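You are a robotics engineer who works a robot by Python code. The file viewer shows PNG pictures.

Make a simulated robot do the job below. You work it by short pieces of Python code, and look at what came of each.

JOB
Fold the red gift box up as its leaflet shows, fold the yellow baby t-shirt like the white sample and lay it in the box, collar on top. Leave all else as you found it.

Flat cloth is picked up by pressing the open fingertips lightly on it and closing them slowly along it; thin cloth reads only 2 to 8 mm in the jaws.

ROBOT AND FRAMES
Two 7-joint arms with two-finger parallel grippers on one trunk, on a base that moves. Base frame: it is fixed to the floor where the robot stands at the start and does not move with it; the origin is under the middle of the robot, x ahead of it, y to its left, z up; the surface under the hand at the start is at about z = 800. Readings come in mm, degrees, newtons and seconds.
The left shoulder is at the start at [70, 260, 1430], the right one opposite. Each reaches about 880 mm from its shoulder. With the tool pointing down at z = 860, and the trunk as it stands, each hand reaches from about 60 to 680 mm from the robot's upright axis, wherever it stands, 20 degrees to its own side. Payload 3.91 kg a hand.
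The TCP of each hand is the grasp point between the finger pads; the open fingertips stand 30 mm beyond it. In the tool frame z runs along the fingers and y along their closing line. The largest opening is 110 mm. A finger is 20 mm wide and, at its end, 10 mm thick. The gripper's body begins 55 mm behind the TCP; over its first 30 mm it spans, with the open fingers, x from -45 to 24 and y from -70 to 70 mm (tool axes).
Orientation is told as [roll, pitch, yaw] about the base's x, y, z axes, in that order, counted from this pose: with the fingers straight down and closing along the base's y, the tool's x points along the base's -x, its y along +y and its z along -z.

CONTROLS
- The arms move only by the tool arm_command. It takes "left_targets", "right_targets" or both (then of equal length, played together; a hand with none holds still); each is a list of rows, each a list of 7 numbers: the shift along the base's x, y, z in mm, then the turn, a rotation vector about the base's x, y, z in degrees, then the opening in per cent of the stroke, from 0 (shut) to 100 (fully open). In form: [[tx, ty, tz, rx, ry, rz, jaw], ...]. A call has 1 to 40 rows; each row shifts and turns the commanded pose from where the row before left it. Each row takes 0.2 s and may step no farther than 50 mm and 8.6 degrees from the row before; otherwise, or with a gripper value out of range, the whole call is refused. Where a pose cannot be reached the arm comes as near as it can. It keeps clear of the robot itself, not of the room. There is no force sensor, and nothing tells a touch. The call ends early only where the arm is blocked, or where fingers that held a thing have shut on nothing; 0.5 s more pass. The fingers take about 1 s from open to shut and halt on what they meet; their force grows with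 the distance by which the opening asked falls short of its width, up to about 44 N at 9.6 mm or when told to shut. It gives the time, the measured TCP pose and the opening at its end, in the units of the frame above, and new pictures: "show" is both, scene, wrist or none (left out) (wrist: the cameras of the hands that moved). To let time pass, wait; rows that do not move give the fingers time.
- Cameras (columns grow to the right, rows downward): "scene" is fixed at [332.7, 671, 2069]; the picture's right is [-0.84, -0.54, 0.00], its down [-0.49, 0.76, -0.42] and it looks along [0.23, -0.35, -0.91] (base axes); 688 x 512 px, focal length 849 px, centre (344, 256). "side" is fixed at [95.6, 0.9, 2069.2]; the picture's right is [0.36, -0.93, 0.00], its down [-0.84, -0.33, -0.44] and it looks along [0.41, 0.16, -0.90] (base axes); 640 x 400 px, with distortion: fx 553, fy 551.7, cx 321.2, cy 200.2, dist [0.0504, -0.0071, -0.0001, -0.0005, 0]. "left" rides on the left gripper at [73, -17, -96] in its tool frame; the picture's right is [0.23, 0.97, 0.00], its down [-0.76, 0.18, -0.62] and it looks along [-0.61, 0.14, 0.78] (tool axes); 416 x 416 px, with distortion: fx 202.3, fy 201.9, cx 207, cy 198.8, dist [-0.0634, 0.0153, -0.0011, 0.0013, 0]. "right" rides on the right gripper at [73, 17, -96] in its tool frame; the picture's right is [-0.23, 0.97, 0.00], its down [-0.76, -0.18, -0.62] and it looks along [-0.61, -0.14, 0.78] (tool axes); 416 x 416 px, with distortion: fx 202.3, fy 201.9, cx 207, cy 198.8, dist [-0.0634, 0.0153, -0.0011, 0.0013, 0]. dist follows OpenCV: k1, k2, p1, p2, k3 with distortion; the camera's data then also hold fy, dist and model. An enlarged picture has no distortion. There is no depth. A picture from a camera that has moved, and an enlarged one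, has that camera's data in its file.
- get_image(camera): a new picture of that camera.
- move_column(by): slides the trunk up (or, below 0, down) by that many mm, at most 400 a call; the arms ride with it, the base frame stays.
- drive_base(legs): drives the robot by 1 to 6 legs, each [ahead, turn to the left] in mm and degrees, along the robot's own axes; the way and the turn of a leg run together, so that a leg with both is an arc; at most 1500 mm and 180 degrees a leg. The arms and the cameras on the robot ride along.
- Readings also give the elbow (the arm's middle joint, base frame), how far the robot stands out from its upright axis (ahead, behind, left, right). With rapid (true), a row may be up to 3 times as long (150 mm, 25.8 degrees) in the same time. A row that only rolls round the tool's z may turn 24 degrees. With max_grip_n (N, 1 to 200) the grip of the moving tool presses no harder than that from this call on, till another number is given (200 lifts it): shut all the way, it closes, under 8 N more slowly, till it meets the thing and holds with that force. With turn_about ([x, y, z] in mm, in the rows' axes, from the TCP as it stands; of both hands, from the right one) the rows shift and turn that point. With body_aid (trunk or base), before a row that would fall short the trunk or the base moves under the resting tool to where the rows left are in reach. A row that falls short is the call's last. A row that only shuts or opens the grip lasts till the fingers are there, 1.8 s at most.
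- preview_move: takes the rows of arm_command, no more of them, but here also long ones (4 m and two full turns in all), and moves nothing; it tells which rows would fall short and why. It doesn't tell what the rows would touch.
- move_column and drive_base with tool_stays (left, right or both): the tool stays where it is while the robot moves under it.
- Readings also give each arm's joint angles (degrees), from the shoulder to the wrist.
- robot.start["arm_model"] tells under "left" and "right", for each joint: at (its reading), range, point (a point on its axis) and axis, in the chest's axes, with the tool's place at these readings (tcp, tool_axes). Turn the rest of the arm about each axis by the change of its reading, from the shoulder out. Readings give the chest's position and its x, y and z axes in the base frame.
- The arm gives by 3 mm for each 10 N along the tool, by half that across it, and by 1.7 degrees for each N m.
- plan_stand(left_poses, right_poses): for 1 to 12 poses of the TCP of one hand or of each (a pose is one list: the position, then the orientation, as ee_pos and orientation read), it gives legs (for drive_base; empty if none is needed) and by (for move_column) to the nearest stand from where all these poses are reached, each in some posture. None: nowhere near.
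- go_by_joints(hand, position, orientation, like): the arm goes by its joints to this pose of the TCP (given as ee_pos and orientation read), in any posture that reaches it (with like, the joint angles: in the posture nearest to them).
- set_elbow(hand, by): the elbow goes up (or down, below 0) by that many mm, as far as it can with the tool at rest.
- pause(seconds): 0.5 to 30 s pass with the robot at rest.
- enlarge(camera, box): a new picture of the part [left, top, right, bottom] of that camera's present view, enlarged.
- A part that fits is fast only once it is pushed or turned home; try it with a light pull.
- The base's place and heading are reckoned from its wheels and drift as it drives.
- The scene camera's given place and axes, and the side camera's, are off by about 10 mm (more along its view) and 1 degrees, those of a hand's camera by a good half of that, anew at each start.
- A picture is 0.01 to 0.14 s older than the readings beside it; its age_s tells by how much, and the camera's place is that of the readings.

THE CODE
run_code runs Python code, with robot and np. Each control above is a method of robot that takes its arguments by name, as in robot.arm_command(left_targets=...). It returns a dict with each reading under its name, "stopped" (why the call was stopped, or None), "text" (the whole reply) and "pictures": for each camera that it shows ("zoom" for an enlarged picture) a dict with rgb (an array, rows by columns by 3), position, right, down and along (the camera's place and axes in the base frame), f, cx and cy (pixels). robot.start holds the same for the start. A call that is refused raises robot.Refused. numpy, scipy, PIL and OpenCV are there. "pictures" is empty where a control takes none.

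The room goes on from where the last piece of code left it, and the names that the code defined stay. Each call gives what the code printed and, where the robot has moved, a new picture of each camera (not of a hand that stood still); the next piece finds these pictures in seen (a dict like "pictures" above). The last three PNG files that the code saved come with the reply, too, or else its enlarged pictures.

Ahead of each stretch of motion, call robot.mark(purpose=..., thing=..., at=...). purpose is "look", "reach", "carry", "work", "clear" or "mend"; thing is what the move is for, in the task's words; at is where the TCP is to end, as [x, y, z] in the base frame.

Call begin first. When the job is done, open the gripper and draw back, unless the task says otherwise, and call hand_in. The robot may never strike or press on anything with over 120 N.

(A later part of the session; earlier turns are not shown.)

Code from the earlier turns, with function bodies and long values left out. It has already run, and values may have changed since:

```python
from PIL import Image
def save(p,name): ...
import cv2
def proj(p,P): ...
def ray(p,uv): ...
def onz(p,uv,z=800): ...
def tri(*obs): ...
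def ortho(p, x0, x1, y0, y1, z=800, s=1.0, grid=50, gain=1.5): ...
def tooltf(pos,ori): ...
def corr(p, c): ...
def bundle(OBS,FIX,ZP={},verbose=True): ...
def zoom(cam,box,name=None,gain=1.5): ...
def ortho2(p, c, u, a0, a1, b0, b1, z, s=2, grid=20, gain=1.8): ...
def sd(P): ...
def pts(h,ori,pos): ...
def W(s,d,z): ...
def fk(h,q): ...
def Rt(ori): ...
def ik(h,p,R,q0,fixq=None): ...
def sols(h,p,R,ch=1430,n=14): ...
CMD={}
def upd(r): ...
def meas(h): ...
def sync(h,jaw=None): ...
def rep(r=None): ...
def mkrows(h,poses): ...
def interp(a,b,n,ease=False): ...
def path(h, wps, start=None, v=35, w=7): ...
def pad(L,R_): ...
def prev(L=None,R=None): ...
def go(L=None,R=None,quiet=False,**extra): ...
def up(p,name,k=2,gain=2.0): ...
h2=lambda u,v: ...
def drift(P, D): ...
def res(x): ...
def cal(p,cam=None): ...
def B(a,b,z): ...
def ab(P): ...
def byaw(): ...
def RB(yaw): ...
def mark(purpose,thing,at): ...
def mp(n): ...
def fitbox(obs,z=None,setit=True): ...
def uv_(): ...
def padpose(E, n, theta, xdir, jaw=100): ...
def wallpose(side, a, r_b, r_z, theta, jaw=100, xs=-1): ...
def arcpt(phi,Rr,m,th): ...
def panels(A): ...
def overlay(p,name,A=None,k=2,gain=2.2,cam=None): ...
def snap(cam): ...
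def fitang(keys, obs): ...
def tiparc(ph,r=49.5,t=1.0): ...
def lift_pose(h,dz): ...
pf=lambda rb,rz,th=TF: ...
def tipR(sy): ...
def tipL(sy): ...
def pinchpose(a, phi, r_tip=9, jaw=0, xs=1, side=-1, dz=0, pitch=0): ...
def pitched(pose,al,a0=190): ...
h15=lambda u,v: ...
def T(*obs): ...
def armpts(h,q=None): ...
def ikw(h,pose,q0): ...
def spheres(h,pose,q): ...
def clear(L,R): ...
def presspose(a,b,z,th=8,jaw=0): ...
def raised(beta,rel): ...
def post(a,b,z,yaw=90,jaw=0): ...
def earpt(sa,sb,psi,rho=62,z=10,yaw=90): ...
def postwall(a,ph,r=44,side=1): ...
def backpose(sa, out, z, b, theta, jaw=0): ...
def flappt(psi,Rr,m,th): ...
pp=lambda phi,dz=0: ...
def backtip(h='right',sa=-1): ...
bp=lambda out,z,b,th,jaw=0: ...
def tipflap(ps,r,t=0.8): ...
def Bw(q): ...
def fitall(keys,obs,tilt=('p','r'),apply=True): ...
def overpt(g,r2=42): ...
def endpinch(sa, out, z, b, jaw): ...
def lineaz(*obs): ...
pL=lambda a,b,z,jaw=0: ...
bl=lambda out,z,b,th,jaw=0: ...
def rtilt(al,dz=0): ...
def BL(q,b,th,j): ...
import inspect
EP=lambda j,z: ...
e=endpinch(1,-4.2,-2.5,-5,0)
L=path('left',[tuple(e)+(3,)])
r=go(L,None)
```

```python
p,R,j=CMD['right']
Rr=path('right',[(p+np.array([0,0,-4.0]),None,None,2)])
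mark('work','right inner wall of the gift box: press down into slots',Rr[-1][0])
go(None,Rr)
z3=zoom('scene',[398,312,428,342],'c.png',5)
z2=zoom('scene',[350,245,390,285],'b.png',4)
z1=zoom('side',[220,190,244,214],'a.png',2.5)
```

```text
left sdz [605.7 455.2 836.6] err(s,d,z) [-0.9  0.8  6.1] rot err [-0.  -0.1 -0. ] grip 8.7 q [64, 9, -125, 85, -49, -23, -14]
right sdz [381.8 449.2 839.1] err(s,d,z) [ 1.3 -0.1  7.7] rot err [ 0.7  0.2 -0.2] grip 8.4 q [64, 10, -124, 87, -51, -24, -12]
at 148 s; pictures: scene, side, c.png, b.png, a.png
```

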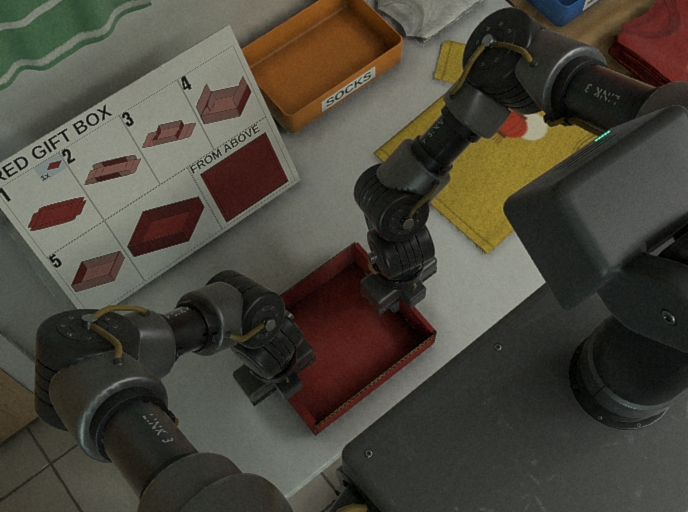

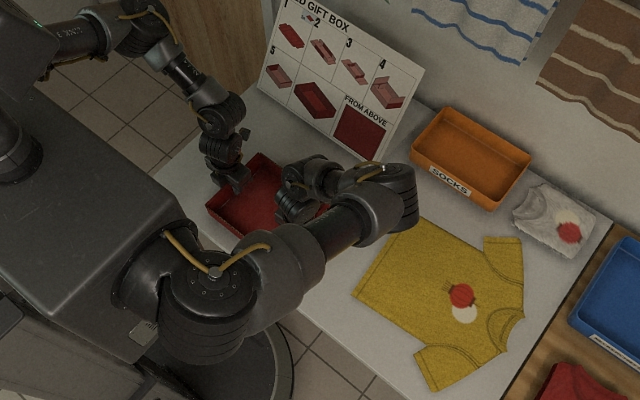

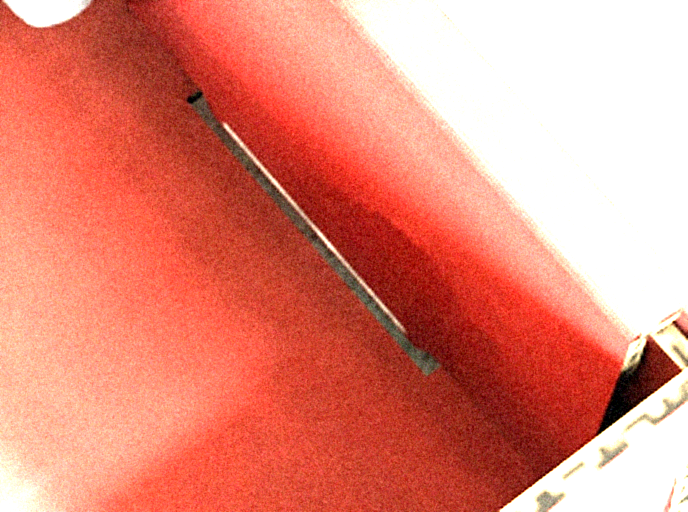

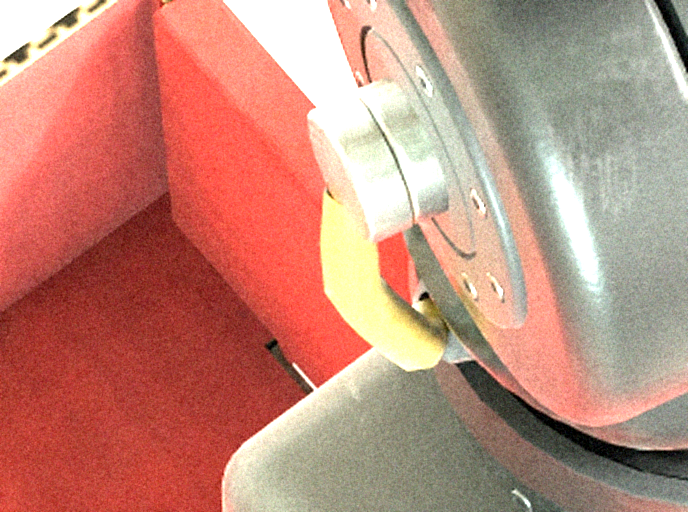

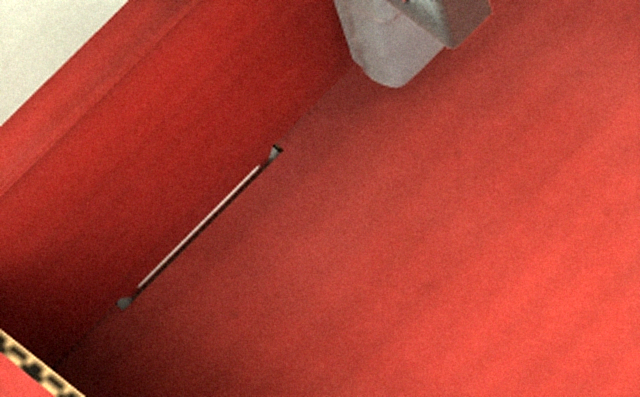

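```python
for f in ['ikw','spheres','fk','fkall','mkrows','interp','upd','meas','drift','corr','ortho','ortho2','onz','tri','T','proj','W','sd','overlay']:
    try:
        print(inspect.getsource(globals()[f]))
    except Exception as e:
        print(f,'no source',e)
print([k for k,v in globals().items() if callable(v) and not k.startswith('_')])
am=robot.start['arm_model']
for h in am: print(h,am[h])
p=robot.start['pictures']['side']; up(p,'a.png',1.5,1.5)
```

```text
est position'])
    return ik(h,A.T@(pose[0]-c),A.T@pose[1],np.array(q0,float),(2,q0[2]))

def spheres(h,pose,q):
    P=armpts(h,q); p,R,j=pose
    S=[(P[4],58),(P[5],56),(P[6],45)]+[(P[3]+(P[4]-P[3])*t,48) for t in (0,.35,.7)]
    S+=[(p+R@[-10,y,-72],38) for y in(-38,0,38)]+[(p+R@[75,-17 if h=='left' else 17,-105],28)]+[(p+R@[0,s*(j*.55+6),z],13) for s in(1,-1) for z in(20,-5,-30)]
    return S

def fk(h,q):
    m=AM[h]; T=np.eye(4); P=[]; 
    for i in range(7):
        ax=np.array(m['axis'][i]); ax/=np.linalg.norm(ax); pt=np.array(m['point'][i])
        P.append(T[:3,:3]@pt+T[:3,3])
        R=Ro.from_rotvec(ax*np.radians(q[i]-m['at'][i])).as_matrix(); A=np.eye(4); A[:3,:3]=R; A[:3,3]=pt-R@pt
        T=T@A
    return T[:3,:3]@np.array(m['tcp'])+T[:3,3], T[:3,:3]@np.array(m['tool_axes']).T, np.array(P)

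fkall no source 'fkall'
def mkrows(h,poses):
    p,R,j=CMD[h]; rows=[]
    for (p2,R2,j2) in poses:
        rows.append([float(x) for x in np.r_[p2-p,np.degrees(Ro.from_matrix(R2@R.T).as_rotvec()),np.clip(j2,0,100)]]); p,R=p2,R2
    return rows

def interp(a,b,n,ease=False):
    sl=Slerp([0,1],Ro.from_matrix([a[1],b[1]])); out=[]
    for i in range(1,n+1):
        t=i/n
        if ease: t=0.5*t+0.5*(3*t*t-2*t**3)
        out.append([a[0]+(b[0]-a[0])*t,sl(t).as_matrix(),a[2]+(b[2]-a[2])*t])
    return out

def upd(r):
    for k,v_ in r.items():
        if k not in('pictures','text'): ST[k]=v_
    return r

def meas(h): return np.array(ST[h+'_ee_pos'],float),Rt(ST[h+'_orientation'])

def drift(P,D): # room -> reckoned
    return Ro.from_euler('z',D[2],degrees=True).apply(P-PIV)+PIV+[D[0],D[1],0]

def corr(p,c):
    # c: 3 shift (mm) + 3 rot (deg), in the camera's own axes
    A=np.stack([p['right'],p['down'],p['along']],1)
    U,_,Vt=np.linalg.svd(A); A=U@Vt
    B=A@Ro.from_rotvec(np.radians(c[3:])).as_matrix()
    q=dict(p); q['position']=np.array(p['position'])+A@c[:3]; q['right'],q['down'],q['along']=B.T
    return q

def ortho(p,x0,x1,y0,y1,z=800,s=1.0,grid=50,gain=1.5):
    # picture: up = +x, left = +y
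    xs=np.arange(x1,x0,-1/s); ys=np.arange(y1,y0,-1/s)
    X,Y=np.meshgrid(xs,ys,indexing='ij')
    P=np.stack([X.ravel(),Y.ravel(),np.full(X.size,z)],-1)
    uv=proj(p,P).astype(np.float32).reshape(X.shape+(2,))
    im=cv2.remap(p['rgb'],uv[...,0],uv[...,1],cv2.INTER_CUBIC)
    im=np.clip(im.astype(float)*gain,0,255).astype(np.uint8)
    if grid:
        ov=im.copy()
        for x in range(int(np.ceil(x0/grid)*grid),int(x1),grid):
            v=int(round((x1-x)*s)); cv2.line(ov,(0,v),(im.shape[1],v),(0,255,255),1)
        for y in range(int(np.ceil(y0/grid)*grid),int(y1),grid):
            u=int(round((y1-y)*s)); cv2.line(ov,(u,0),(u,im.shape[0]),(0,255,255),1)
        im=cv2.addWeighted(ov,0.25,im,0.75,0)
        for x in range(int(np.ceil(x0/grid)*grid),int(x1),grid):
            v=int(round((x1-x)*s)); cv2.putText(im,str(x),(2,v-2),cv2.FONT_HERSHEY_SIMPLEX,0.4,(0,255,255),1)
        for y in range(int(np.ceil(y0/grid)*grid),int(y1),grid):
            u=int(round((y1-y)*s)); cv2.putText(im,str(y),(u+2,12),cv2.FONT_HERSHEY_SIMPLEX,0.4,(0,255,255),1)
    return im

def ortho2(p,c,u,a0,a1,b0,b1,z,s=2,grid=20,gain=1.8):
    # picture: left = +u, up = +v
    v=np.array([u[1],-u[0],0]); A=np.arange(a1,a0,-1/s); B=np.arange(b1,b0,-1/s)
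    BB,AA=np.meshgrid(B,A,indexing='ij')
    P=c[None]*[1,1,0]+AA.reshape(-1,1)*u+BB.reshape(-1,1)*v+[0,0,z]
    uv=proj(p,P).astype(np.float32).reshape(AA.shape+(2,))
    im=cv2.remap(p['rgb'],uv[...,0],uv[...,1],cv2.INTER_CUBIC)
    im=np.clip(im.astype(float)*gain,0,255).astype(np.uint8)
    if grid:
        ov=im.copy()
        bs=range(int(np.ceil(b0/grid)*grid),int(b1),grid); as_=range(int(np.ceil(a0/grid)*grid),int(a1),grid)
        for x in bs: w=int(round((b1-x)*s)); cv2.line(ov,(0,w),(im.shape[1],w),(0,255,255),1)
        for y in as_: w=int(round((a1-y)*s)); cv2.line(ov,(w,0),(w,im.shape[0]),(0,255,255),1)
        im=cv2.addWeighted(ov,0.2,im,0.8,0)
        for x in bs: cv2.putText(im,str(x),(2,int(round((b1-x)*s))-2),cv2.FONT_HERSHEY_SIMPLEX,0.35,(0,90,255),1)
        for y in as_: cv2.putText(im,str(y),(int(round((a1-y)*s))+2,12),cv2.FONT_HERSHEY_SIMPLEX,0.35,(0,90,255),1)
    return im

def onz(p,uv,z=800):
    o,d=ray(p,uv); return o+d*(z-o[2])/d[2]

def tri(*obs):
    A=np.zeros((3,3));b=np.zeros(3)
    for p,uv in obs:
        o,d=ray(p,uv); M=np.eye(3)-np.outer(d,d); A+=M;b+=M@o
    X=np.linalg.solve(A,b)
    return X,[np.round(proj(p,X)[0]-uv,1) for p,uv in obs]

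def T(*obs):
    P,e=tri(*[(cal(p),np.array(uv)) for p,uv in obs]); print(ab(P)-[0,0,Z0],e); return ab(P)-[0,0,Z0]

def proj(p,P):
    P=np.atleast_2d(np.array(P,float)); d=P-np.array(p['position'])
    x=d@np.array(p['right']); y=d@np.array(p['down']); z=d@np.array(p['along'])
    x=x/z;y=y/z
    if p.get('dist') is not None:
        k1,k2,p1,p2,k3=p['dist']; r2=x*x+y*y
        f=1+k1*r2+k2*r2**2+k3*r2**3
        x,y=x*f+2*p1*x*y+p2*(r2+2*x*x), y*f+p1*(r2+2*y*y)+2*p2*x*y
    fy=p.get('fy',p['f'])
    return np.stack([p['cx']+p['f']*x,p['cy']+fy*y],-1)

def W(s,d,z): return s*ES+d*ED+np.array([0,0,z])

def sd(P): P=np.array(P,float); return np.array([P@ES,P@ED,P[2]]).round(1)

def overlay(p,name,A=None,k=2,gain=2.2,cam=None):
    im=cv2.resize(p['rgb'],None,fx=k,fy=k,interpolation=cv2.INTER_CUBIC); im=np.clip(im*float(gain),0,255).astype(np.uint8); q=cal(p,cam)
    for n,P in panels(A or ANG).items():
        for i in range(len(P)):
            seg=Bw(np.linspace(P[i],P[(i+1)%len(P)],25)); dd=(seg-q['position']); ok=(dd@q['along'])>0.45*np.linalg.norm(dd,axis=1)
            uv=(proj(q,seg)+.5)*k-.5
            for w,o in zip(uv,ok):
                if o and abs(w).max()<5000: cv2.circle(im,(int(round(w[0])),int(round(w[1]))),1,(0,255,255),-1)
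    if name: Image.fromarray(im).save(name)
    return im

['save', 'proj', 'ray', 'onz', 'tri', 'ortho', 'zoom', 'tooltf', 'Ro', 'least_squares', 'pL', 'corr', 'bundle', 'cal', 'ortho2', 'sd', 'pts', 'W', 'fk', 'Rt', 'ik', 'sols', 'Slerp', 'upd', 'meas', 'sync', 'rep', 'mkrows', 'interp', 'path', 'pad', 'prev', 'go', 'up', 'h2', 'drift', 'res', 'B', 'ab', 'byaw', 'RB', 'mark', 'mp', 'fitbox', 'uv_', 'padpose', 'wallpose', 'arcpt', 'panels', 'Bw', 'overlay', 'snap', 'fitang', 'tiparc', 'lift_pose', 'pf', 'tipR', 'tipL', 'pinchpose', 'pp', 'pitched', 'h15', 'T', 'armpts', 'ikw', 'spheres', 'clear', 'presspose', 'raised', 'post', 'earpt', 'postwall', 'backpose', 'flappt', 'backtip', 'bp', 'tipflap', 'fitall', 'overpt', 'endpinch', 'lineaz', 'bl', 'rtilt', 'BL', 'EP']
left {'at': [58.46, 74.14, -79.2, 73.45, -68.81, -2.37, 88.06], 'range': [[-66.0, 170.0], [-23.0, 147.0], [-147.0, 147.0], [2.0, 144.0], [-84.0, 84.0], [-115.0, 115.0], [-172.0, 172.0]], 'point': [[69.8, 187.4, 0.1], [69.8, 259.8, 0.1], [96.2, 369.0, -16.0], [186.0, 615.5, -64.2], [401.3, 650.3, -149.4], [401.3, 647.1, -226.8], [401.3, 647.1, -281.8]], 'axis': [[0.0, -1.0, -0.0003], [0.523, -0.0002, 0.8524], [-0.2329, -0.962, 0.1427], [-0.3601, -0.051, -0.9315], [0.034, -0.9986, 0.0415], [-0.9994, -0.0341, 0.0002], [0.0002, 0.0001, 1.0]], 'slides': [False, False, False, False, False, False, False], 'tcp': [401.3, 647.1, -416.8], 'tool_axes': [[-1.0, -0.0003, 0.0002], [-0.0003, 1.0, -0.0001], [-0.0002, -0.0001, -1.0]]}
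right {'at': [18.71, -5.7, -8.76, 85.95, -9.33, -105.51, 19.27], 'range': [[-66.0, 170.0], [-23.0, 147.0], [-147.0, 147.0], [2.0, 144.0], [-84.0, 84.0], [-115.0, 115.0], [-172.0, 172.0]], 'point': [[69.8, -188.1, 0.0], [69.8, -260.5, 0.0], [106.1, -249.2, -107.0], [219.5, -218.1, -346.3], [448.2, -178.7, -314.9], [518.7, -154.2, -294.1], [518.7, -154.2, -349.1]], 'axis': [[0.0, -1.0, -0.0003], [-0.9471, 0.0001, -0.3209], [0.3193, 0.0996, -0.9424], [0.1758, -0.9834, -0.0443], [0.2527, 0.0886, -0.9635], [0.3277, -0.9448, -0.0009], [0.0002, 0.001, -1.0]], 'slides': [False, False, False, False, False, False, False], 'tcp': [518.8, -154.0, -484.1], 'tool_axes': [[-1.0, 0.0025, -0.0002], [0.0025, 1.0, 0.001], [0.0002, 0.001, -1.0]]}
at 148 s; pictures: a.png
```

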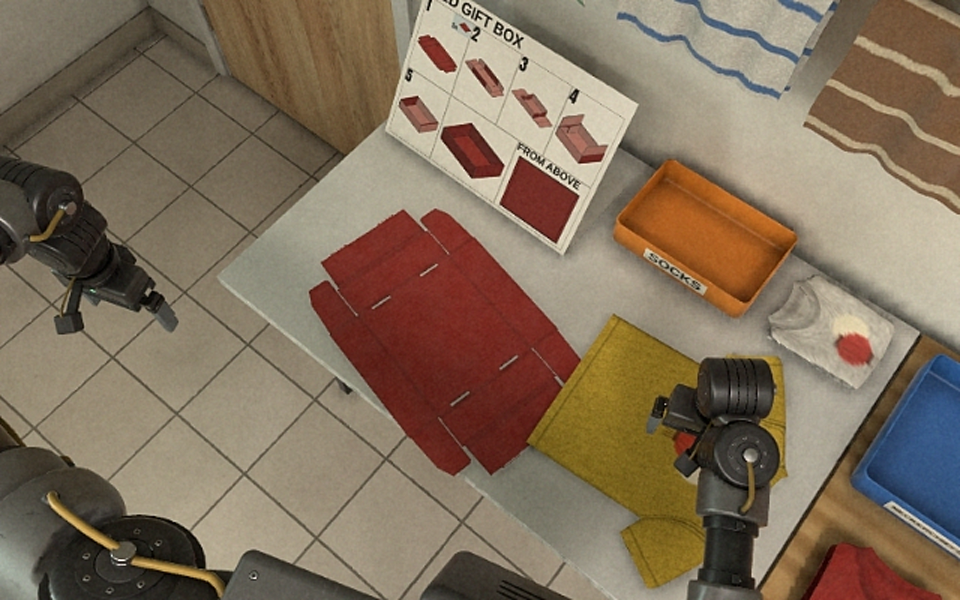

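```python
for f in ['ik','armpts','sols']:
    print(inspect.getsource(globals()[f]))
import dis
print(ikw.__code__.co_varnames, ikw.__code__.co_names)
zs=zoom('side',[345,205,545,400],'a.png',1.6)
zw=zoom('side',[500,175,610,265],'b.png',1.3)
zc=zoom('side',[470,290,540,370],'c.png',1.8)
```

```text
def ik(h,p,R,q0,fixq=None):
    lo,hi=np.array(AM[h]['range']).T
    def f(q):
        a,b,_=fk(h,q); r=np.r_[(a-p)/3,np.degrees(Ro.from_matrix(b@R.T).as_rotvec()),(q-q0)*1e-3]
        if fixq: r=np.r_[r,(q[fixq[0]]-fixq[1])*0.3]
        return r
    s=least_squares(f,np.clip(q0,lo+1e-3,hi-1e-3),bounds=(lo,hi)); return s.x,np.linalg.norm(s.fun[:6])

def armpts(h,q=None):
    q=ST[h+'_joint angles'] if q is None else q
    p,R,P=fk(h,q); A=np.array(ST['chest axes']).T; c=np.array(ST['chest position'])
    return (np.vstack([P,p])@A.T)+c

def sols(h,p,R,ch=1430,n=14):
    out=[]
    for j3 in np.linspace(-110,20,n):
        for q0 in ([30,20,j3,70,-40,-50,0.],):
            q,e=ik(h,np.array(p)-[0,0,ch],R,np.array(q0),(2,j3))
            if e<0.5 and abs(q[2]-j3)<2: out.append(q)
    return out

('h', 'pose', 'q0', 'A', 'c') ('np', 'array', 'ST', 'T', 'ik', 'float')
at 148 s; pictures: a.png, b.png, c.png
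```

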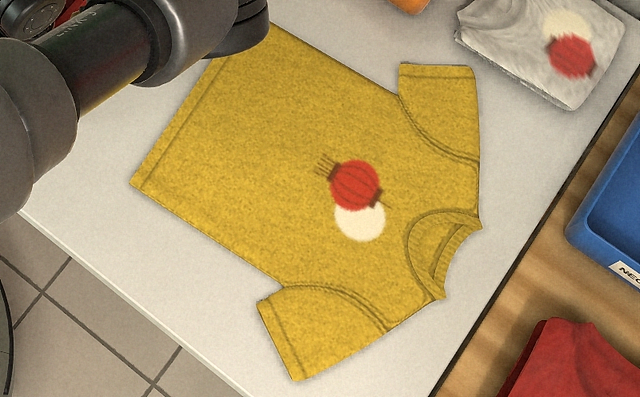

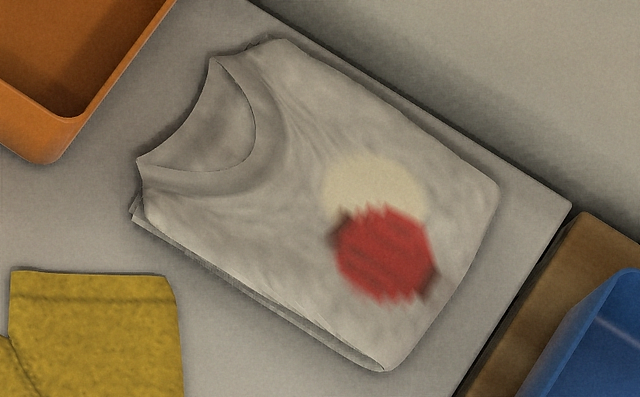

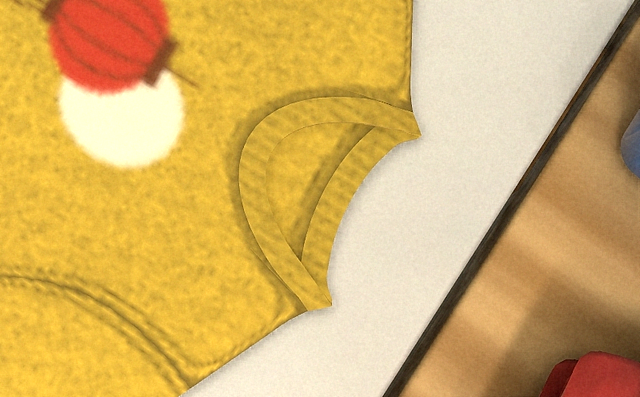

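```python
pl_,_=meas('left'); pr_,_=meas('right')
L=path('left',[(pl_+[0,0,-1.5],RB(-180),0,1),(None,None,26,1),(None,None,26,1),(pl_+[0,0,35],None,26,2),(pl_+[0,0,90],None,32,2)])
Rr=path('right',[(pr_+[0,0,-1.0],RB(180),0,1),(None,None,26,1),(None,None,26,1),(pr_+[0,0,35],None,26,2),(pr_+[0,0,90],None,32,2)])
print(clear(L,Rr))
mark('clear','red gift box',L[-1][0])
go(L,Rr)
z1=zoom('side',[200,145,300,225],'a.png',2.2)
z3=zoom('scene',[340,235,450,365],'b.png',3)
```

```text
gap [72, 72, 72, 72, 72, 72, 72] end q [  76   10 -125  102  -56  -21   -1] [  75   11 -124  104  -57  -23    1]
72
left sdz [606.1 455.4 925.6] err(s,d,z) [ 0.4  0.2 -1. ] rot err [-0.2 -0.3 -0. ] grip 34.8 q [74, 11, -121, 102, -59, -23, -2]
right sdz [382.4 449.  929.1] err(s,d,z) [ 0.6 -0.2  0. ] rot err [-0.2  0.1 -0.1] grip 35.7 q [73, 13, -120, 105, -61, -24, 1]
at 151 s; pictures: scene, right, left, side, a.png, b.png
```

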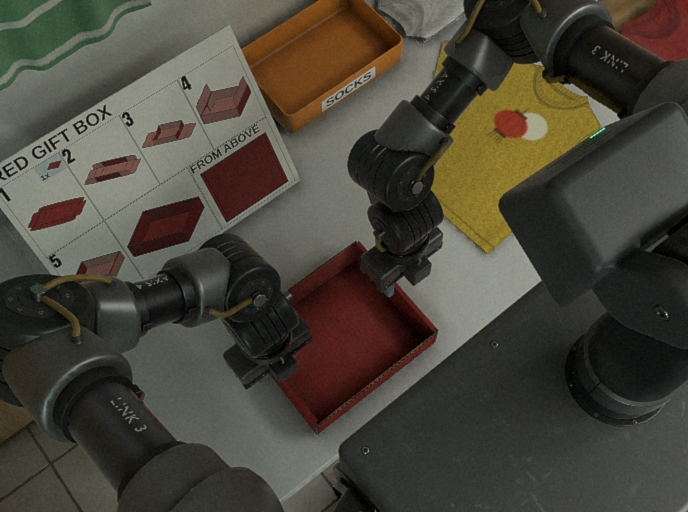

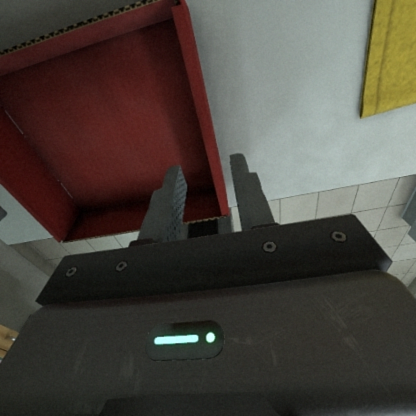

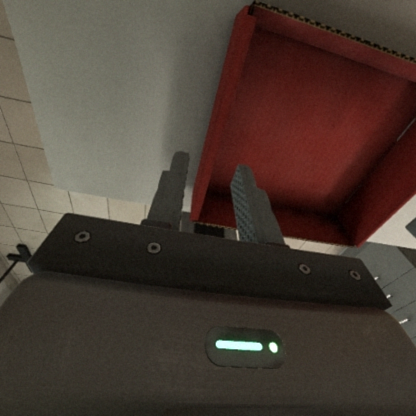

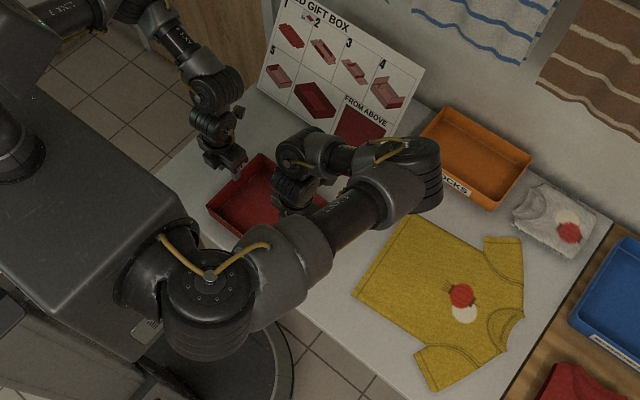

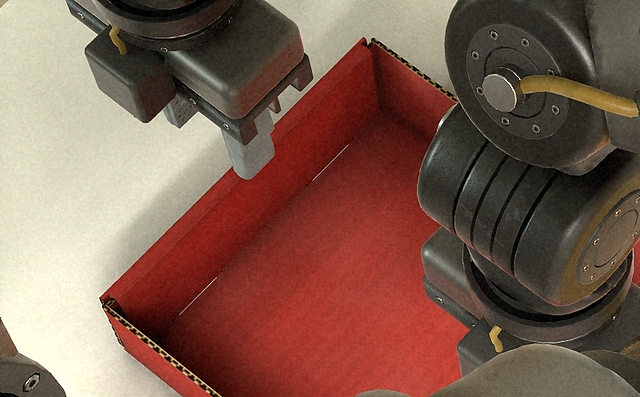

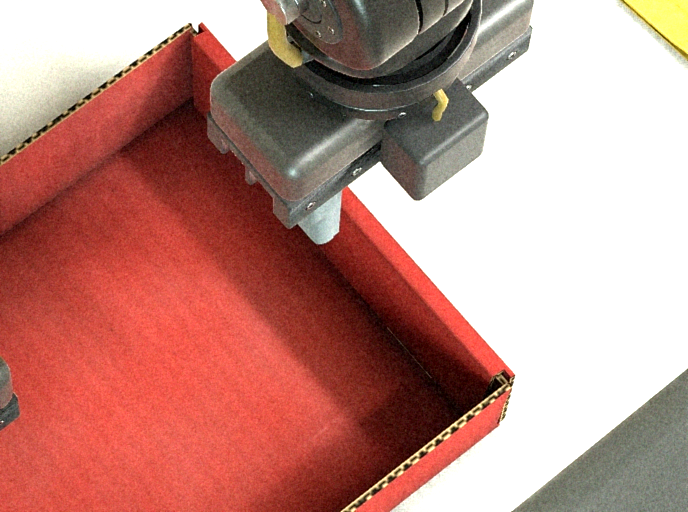

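```python
def tile(ps,name,gains,cols=2,sz=(480,360)):
    ims=[cv2.resize(np.clip(p['rgb']*float(g),0,255).astype(np.uint8),sz,interpolation=cv2.INTER_AREA) for p,g in zip(ps,gains)]
    rows=[np.hstack(ims[i:i+cols]) for i in range(0,len(ims),cols)]
    Image.fromarray(np.vstack(rows)).save(name)
a=zoom('side',[222,192,242,212]); b=zoom('side',[243,168,263,186]); c=zoom('scene',[398,312,428,342]); d=zoom('scene',[352,262,382,292])
tile([a,b,c,d],'a.png',[2.5,2.5,4.5,4.5],sz=(560,380))
e=zoom('left',[380,100,416,160],'b.png',3); f=zoom('right',[0,90,110,220],'c.png',3)
```

```text
at 151 s; pictures: a.png, b.png, c.png
```

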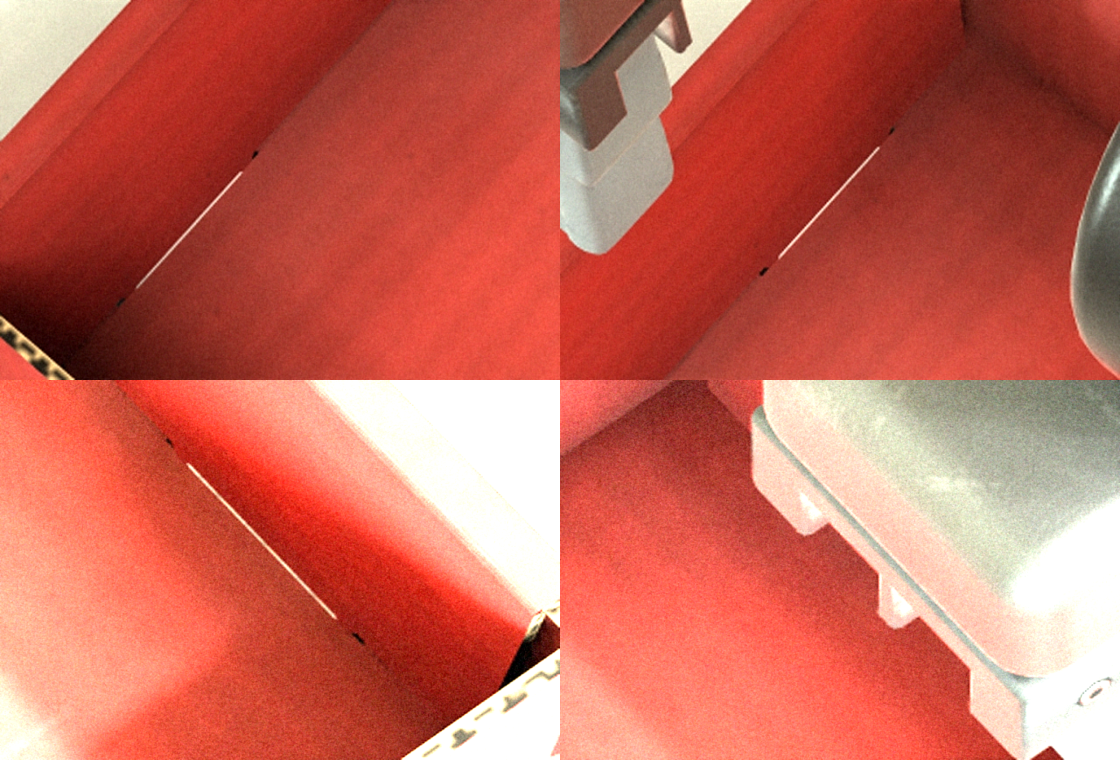

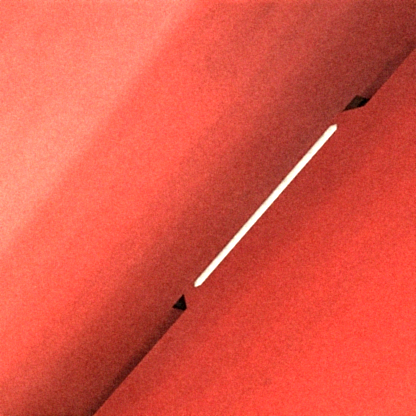

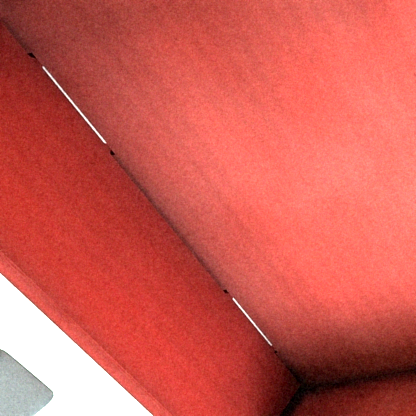

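```python
a=zoom('scene',[120,185,215,265],'a.png',2.5); b=zoom('scene',[195,130,295,228],'b.png',2.5); c=zoom('scene',[412,318,444,346],'c.png',2.5)
```

```text
at 151 s; pictures: a.png, b.png, c.png
```

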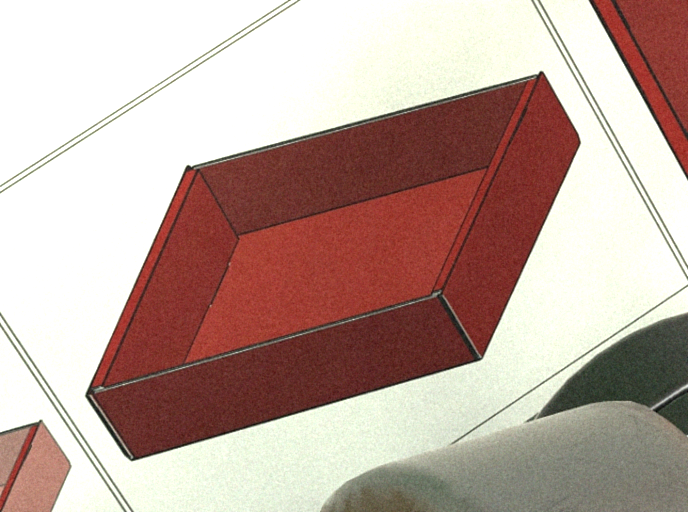

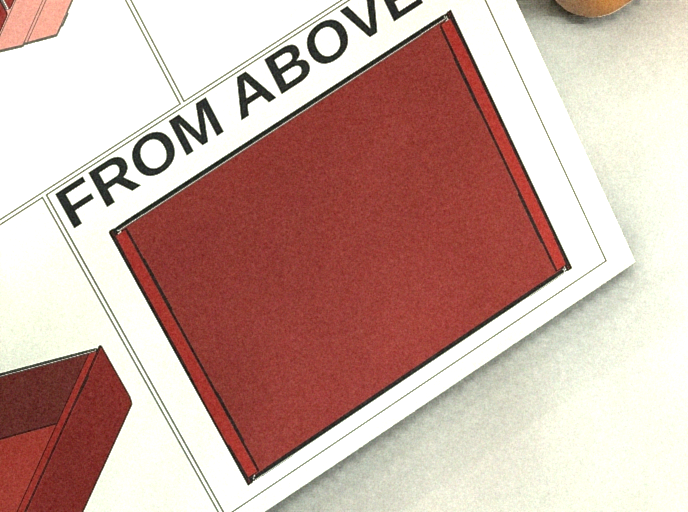

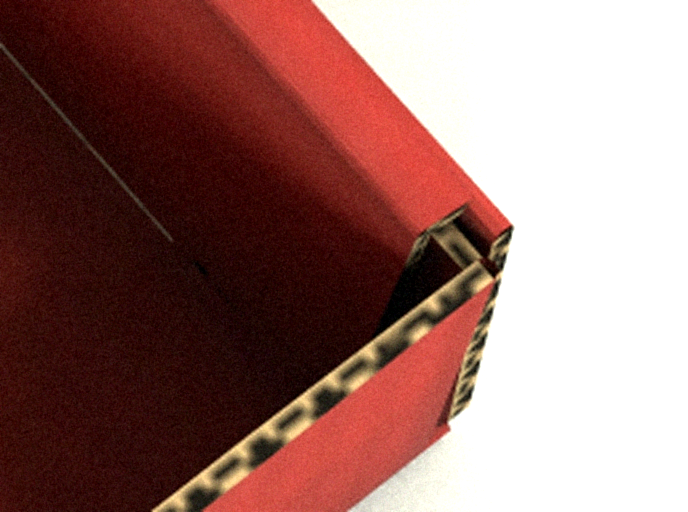

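```python
a=zoom('scene',[141,222,155,236],'a.png',3); b=zoom('left',[394,118,416,146],'b.png',2.5); c=zoom('right',[0,100,36,150],'c.png',2.5)
```

```text
at 151 s; pictures: a.png, b.png, c.png
```

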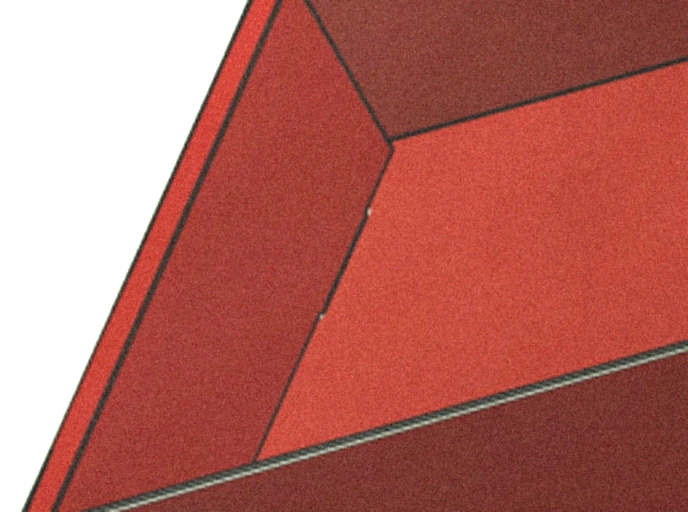

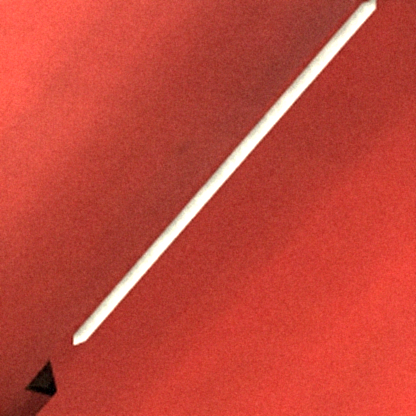

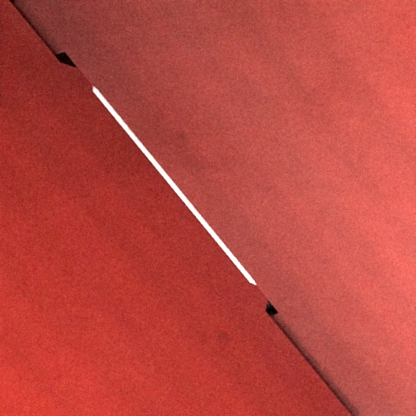

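```python
pl_,_=meas('left'); pr_,_=meas('right')
tl=W(604.3,459,0); tr=W(382.8,459,0)
L=path('left',[(tl+[0,0,915],None,0,2),(tl+[0,0,899],None,0,2),(tl+[0,0,890],None,0,3)])
Rr=path('right',[(tr+[0,0,915],None,0,2),(tr+[0,0,898],None,0,2),(tr+[0,0,889],None,0,3)])
print(clear(L,Rr))
mark('work','red gift box: press the tops of the end walls down',L[-1][0])
go(L,Rr)
def tabs(name='a.png'):
    a=zoom('side',[222,192,242,212]); b=zoom('side',[243,168,263,186]); c=zoom('scene',[398,312,428,342]); d=zoom('scene',[352,262,382,292])
    tile([a,b,c,d],name,[2.5,2.5,4.5,4.5],sz=(560,380)); return a,b,c,d
t1=tabs()
```

```text
gap [70, 69, 69, 69, 69, 69, 69] end q [  69   11 -121   95  -57  -23   -8] [  68   13 -120   96  -57  -24   -7]
69
left sdz [604.7 460.  891.7] err(s,d,z) [0.4 1.  1.7] rot err [-0.2 -0.3 -0. ] grip 0.0 q [70, 10, -122, 95, -56, -23, -7]
right sdz [383.8 459.  892.8] err(s,d,z) [ 1.  -0.   3.8] rot err [-0.3 -0.1 -0. ] grip 0.0 q [69, 12, -121, 96, -57, -24, -6]
at 152 s; pictures: scene, right, left, side, a.png
```

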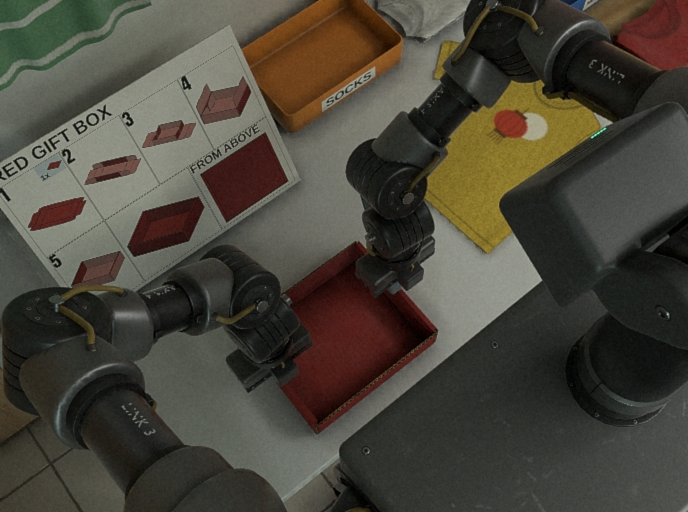

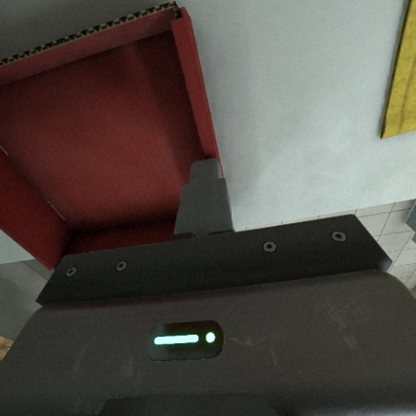

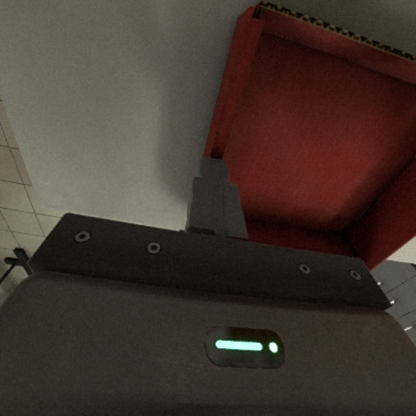

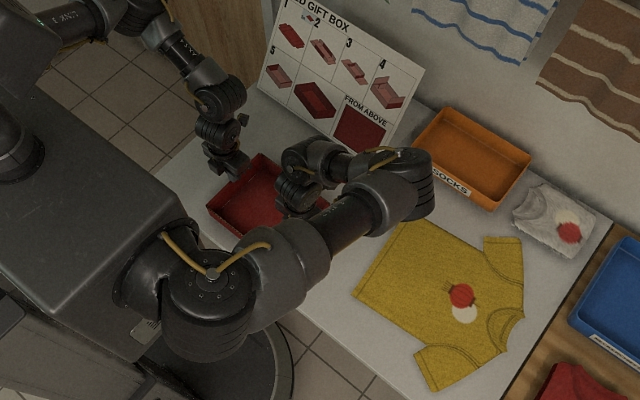

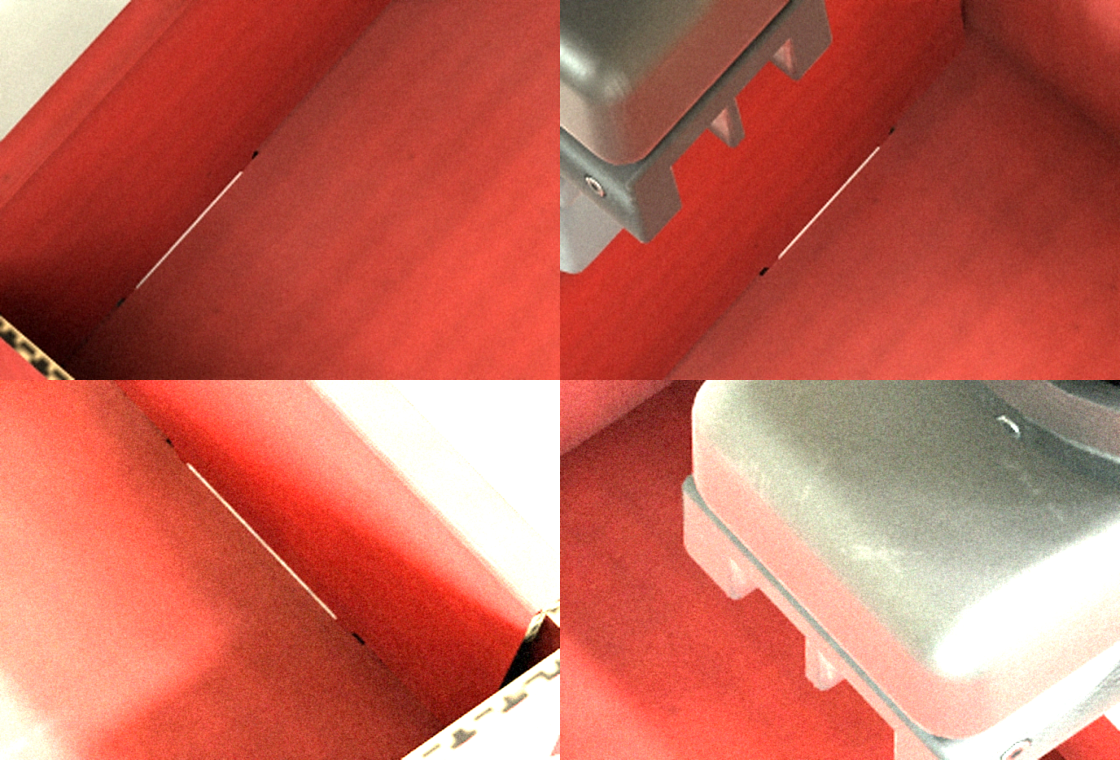

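```python
tl=W(596.6,459,0); tr=W(389.6,459,0)
L=path('left',[(CMD['left'][0]+[0,0,6],None,0,1),(tl+[0,0,896],None,0,2),(tl+[0,0,885.5],None,0,4)])
Rr=path('right',[(CMD['right'][0]+[0,0,7],None,0,1),(tr+[0,0,896],None,0,2),(tr+[0,0,885.0],None,0,4)])
print(clear(L,Rr))
mark('work','red gift box: press the inner walls down into the slots',L[-1][0])
go(L,Rr)
t2=tabs()
b=zoom('left',[190,120,250,180],'b.png',2.5); c=zoom('right',[170,120,230,180],'c.png',2.5)
```

```text
gap [69, 62, 55, 55, 55, 55, 55] end q [  69    9 -122   93  -56  -23   -8] [  68   11 -121   94  -56  -24   -7]
55
left sdz [595.8 459.9 889.7] err(s,d,z) [-0.8  0.9  4.2] rot err [-0.1 -0.3 -0. ] grip 0.0 q [69, 9, -122, 94, -56, -23, -7]
right sdz [391.2 459.  890.7] err(s,d,z) [ 1.6 -0.   5.7] rot err [-0.3 -0.1 -0. ] grip 0.0 q [69, 11, -121, 95, -57, -24, -6]
at 154 s; pictures: scene, right, left, side, a.png, b.png, c.png
```

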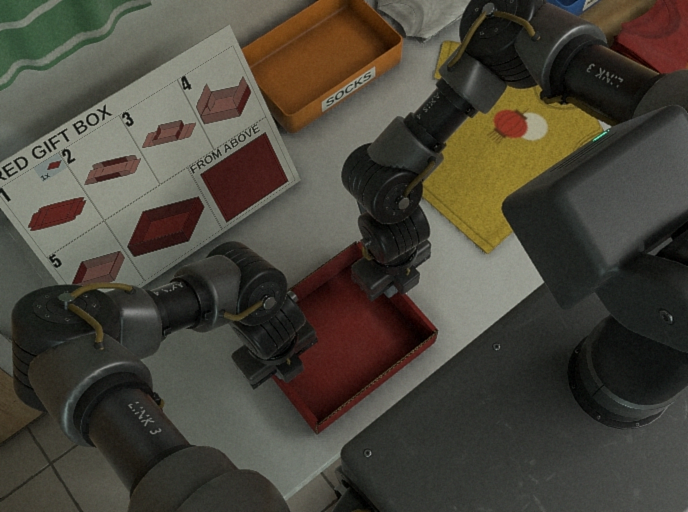

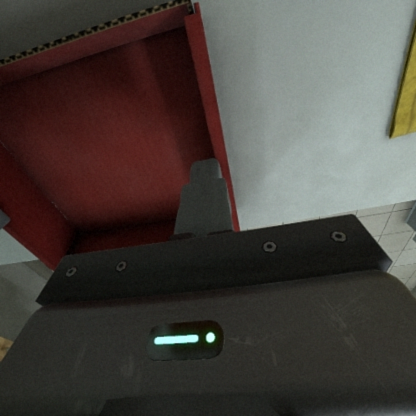

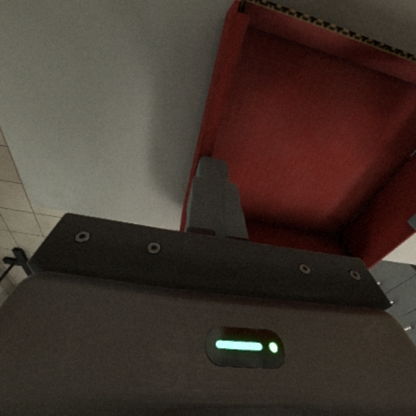

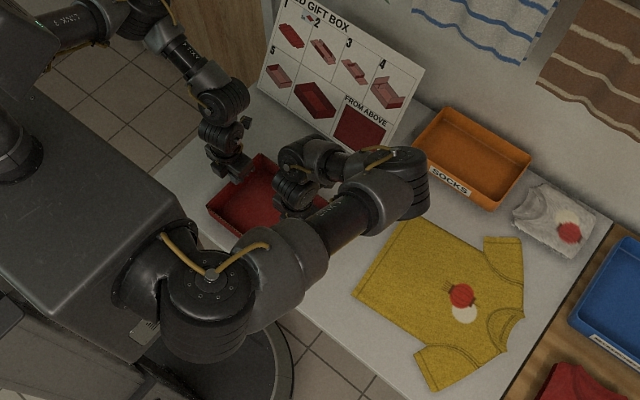

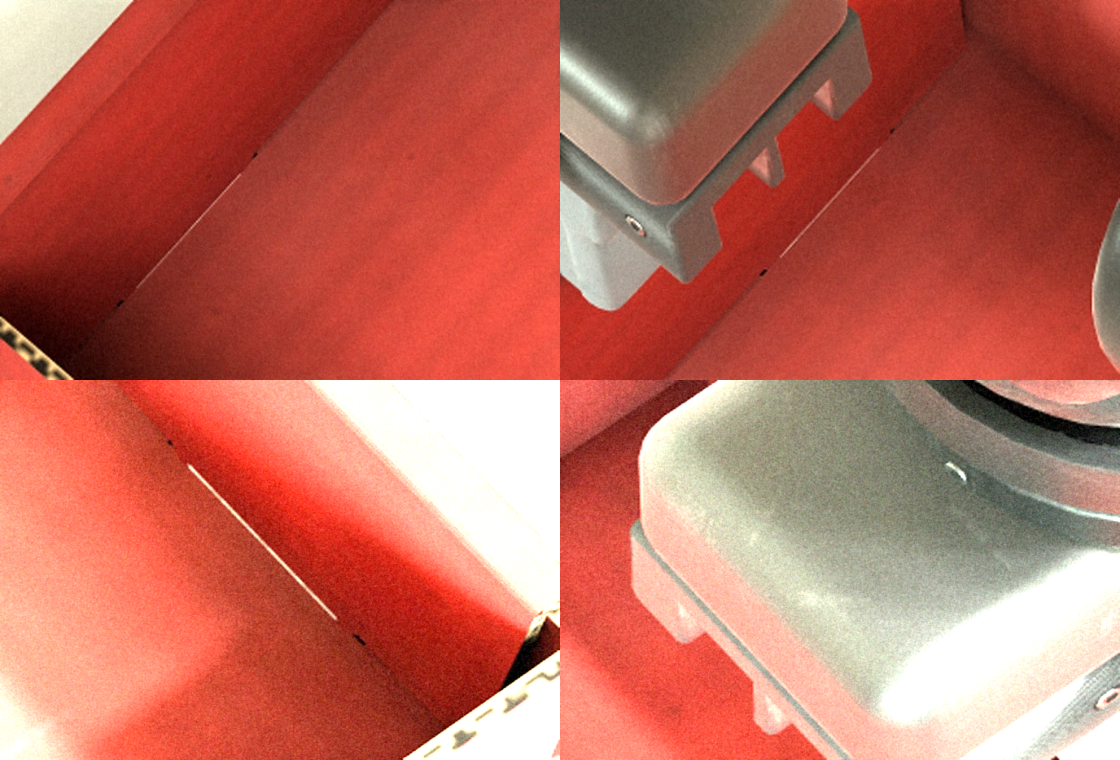

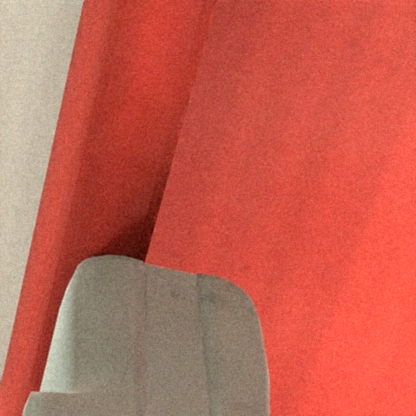

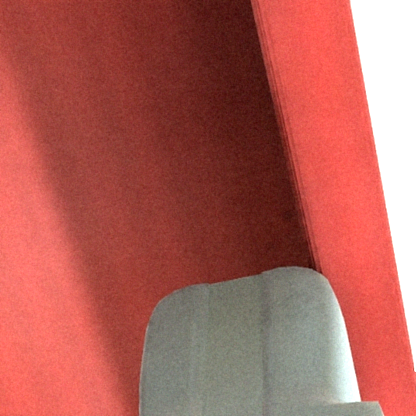

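```python
L=path('left',[(W(597.6,459,882.8),None,0,3)])
Rr=path('right',[(W(388.0,459,882.0),None,0,3)])
go(L,Rr)
t3=tabs()
```

```text
left sdz [596.1 459.3 890. ] err(s,d,z) [-1.5  0.3  7.2] rot err [-0.2 -0.3 -0. ] grip 0.0 q [70, 9, -123, 94, -55, -23, -6]
right sdz [392.5 458.5 884.7] err(s,d,z) [ 4.5 -0.5  2.7] rot err [ 0.2 -0.2 -0. ] grip 0.0 q [68, 11, -121, 94, -56, -24, -7]
at 155 s; pictures: scene, right, side, a.png
```

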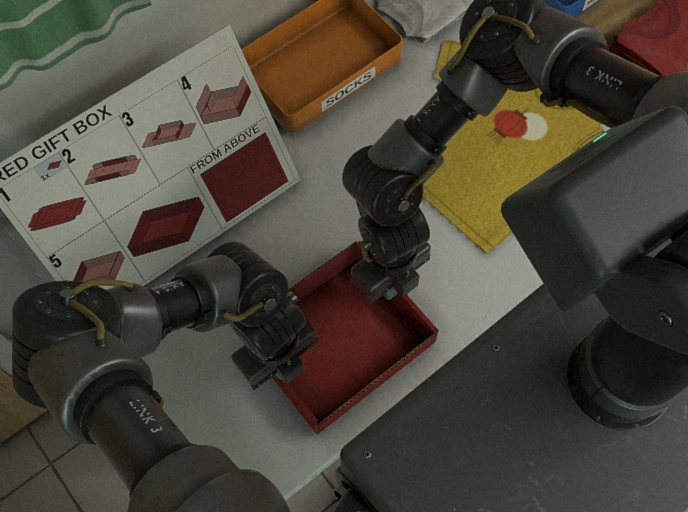

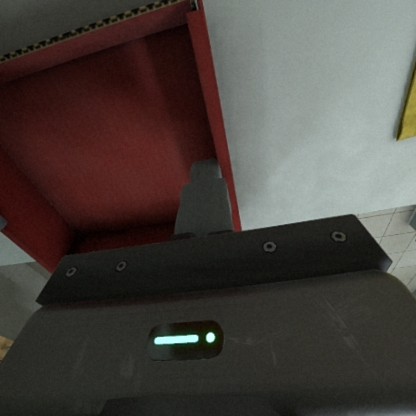

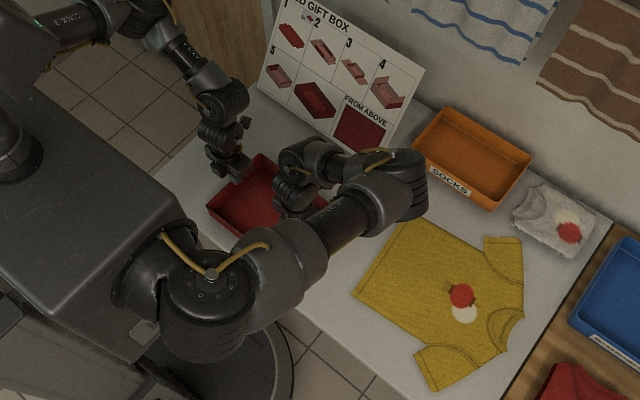

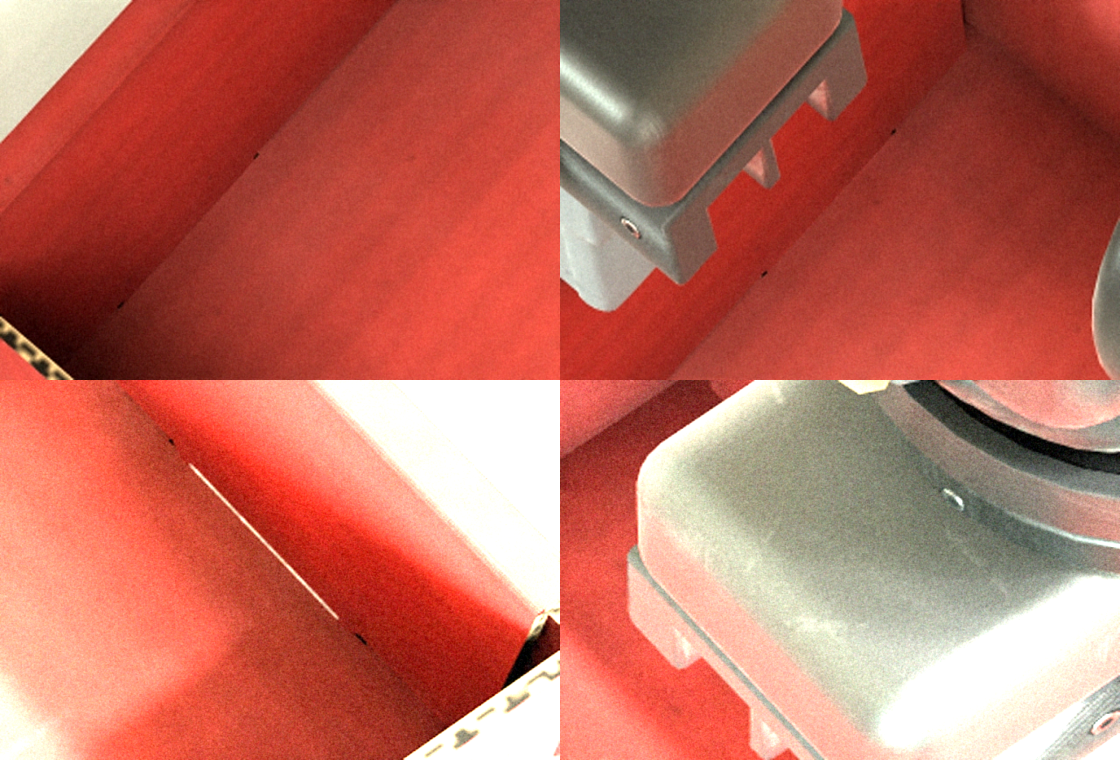

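```python
Rr=path('right',[(W(392.0,459,885),None,0,1),(W(391.5,459,897),None,0,2),(W(386.2,459,896.5),None,0,2),(W(386.0,459,883.5),None,0,5)])
L=path('left',[(None,None,0,2),(W(597,459,903),None,0,3)])
mark('work','red gift box: press the right inner wall down into the slots',Rr[-1][0])
go(L,Rr)
t4=tabs()
```

```text
left sdz [596.7 459.7 902.2] err(s,d,z) [-0.3  0.7 -0.8] rot err [-0.2 -0.3 -0. ] grip 0.0 q [71, 9, -122, 96, -56, -22, -5]
right sdz [387.  459.5 890.3] err(s,d,z) [1.  0.5 6.8] rot err [-0.4  0.3 -0.1] grip 0.0 q [69, 12, -121, 95, -57, -24, -6]
at 159 s; pictures: scene, right, left, side, a.png
```

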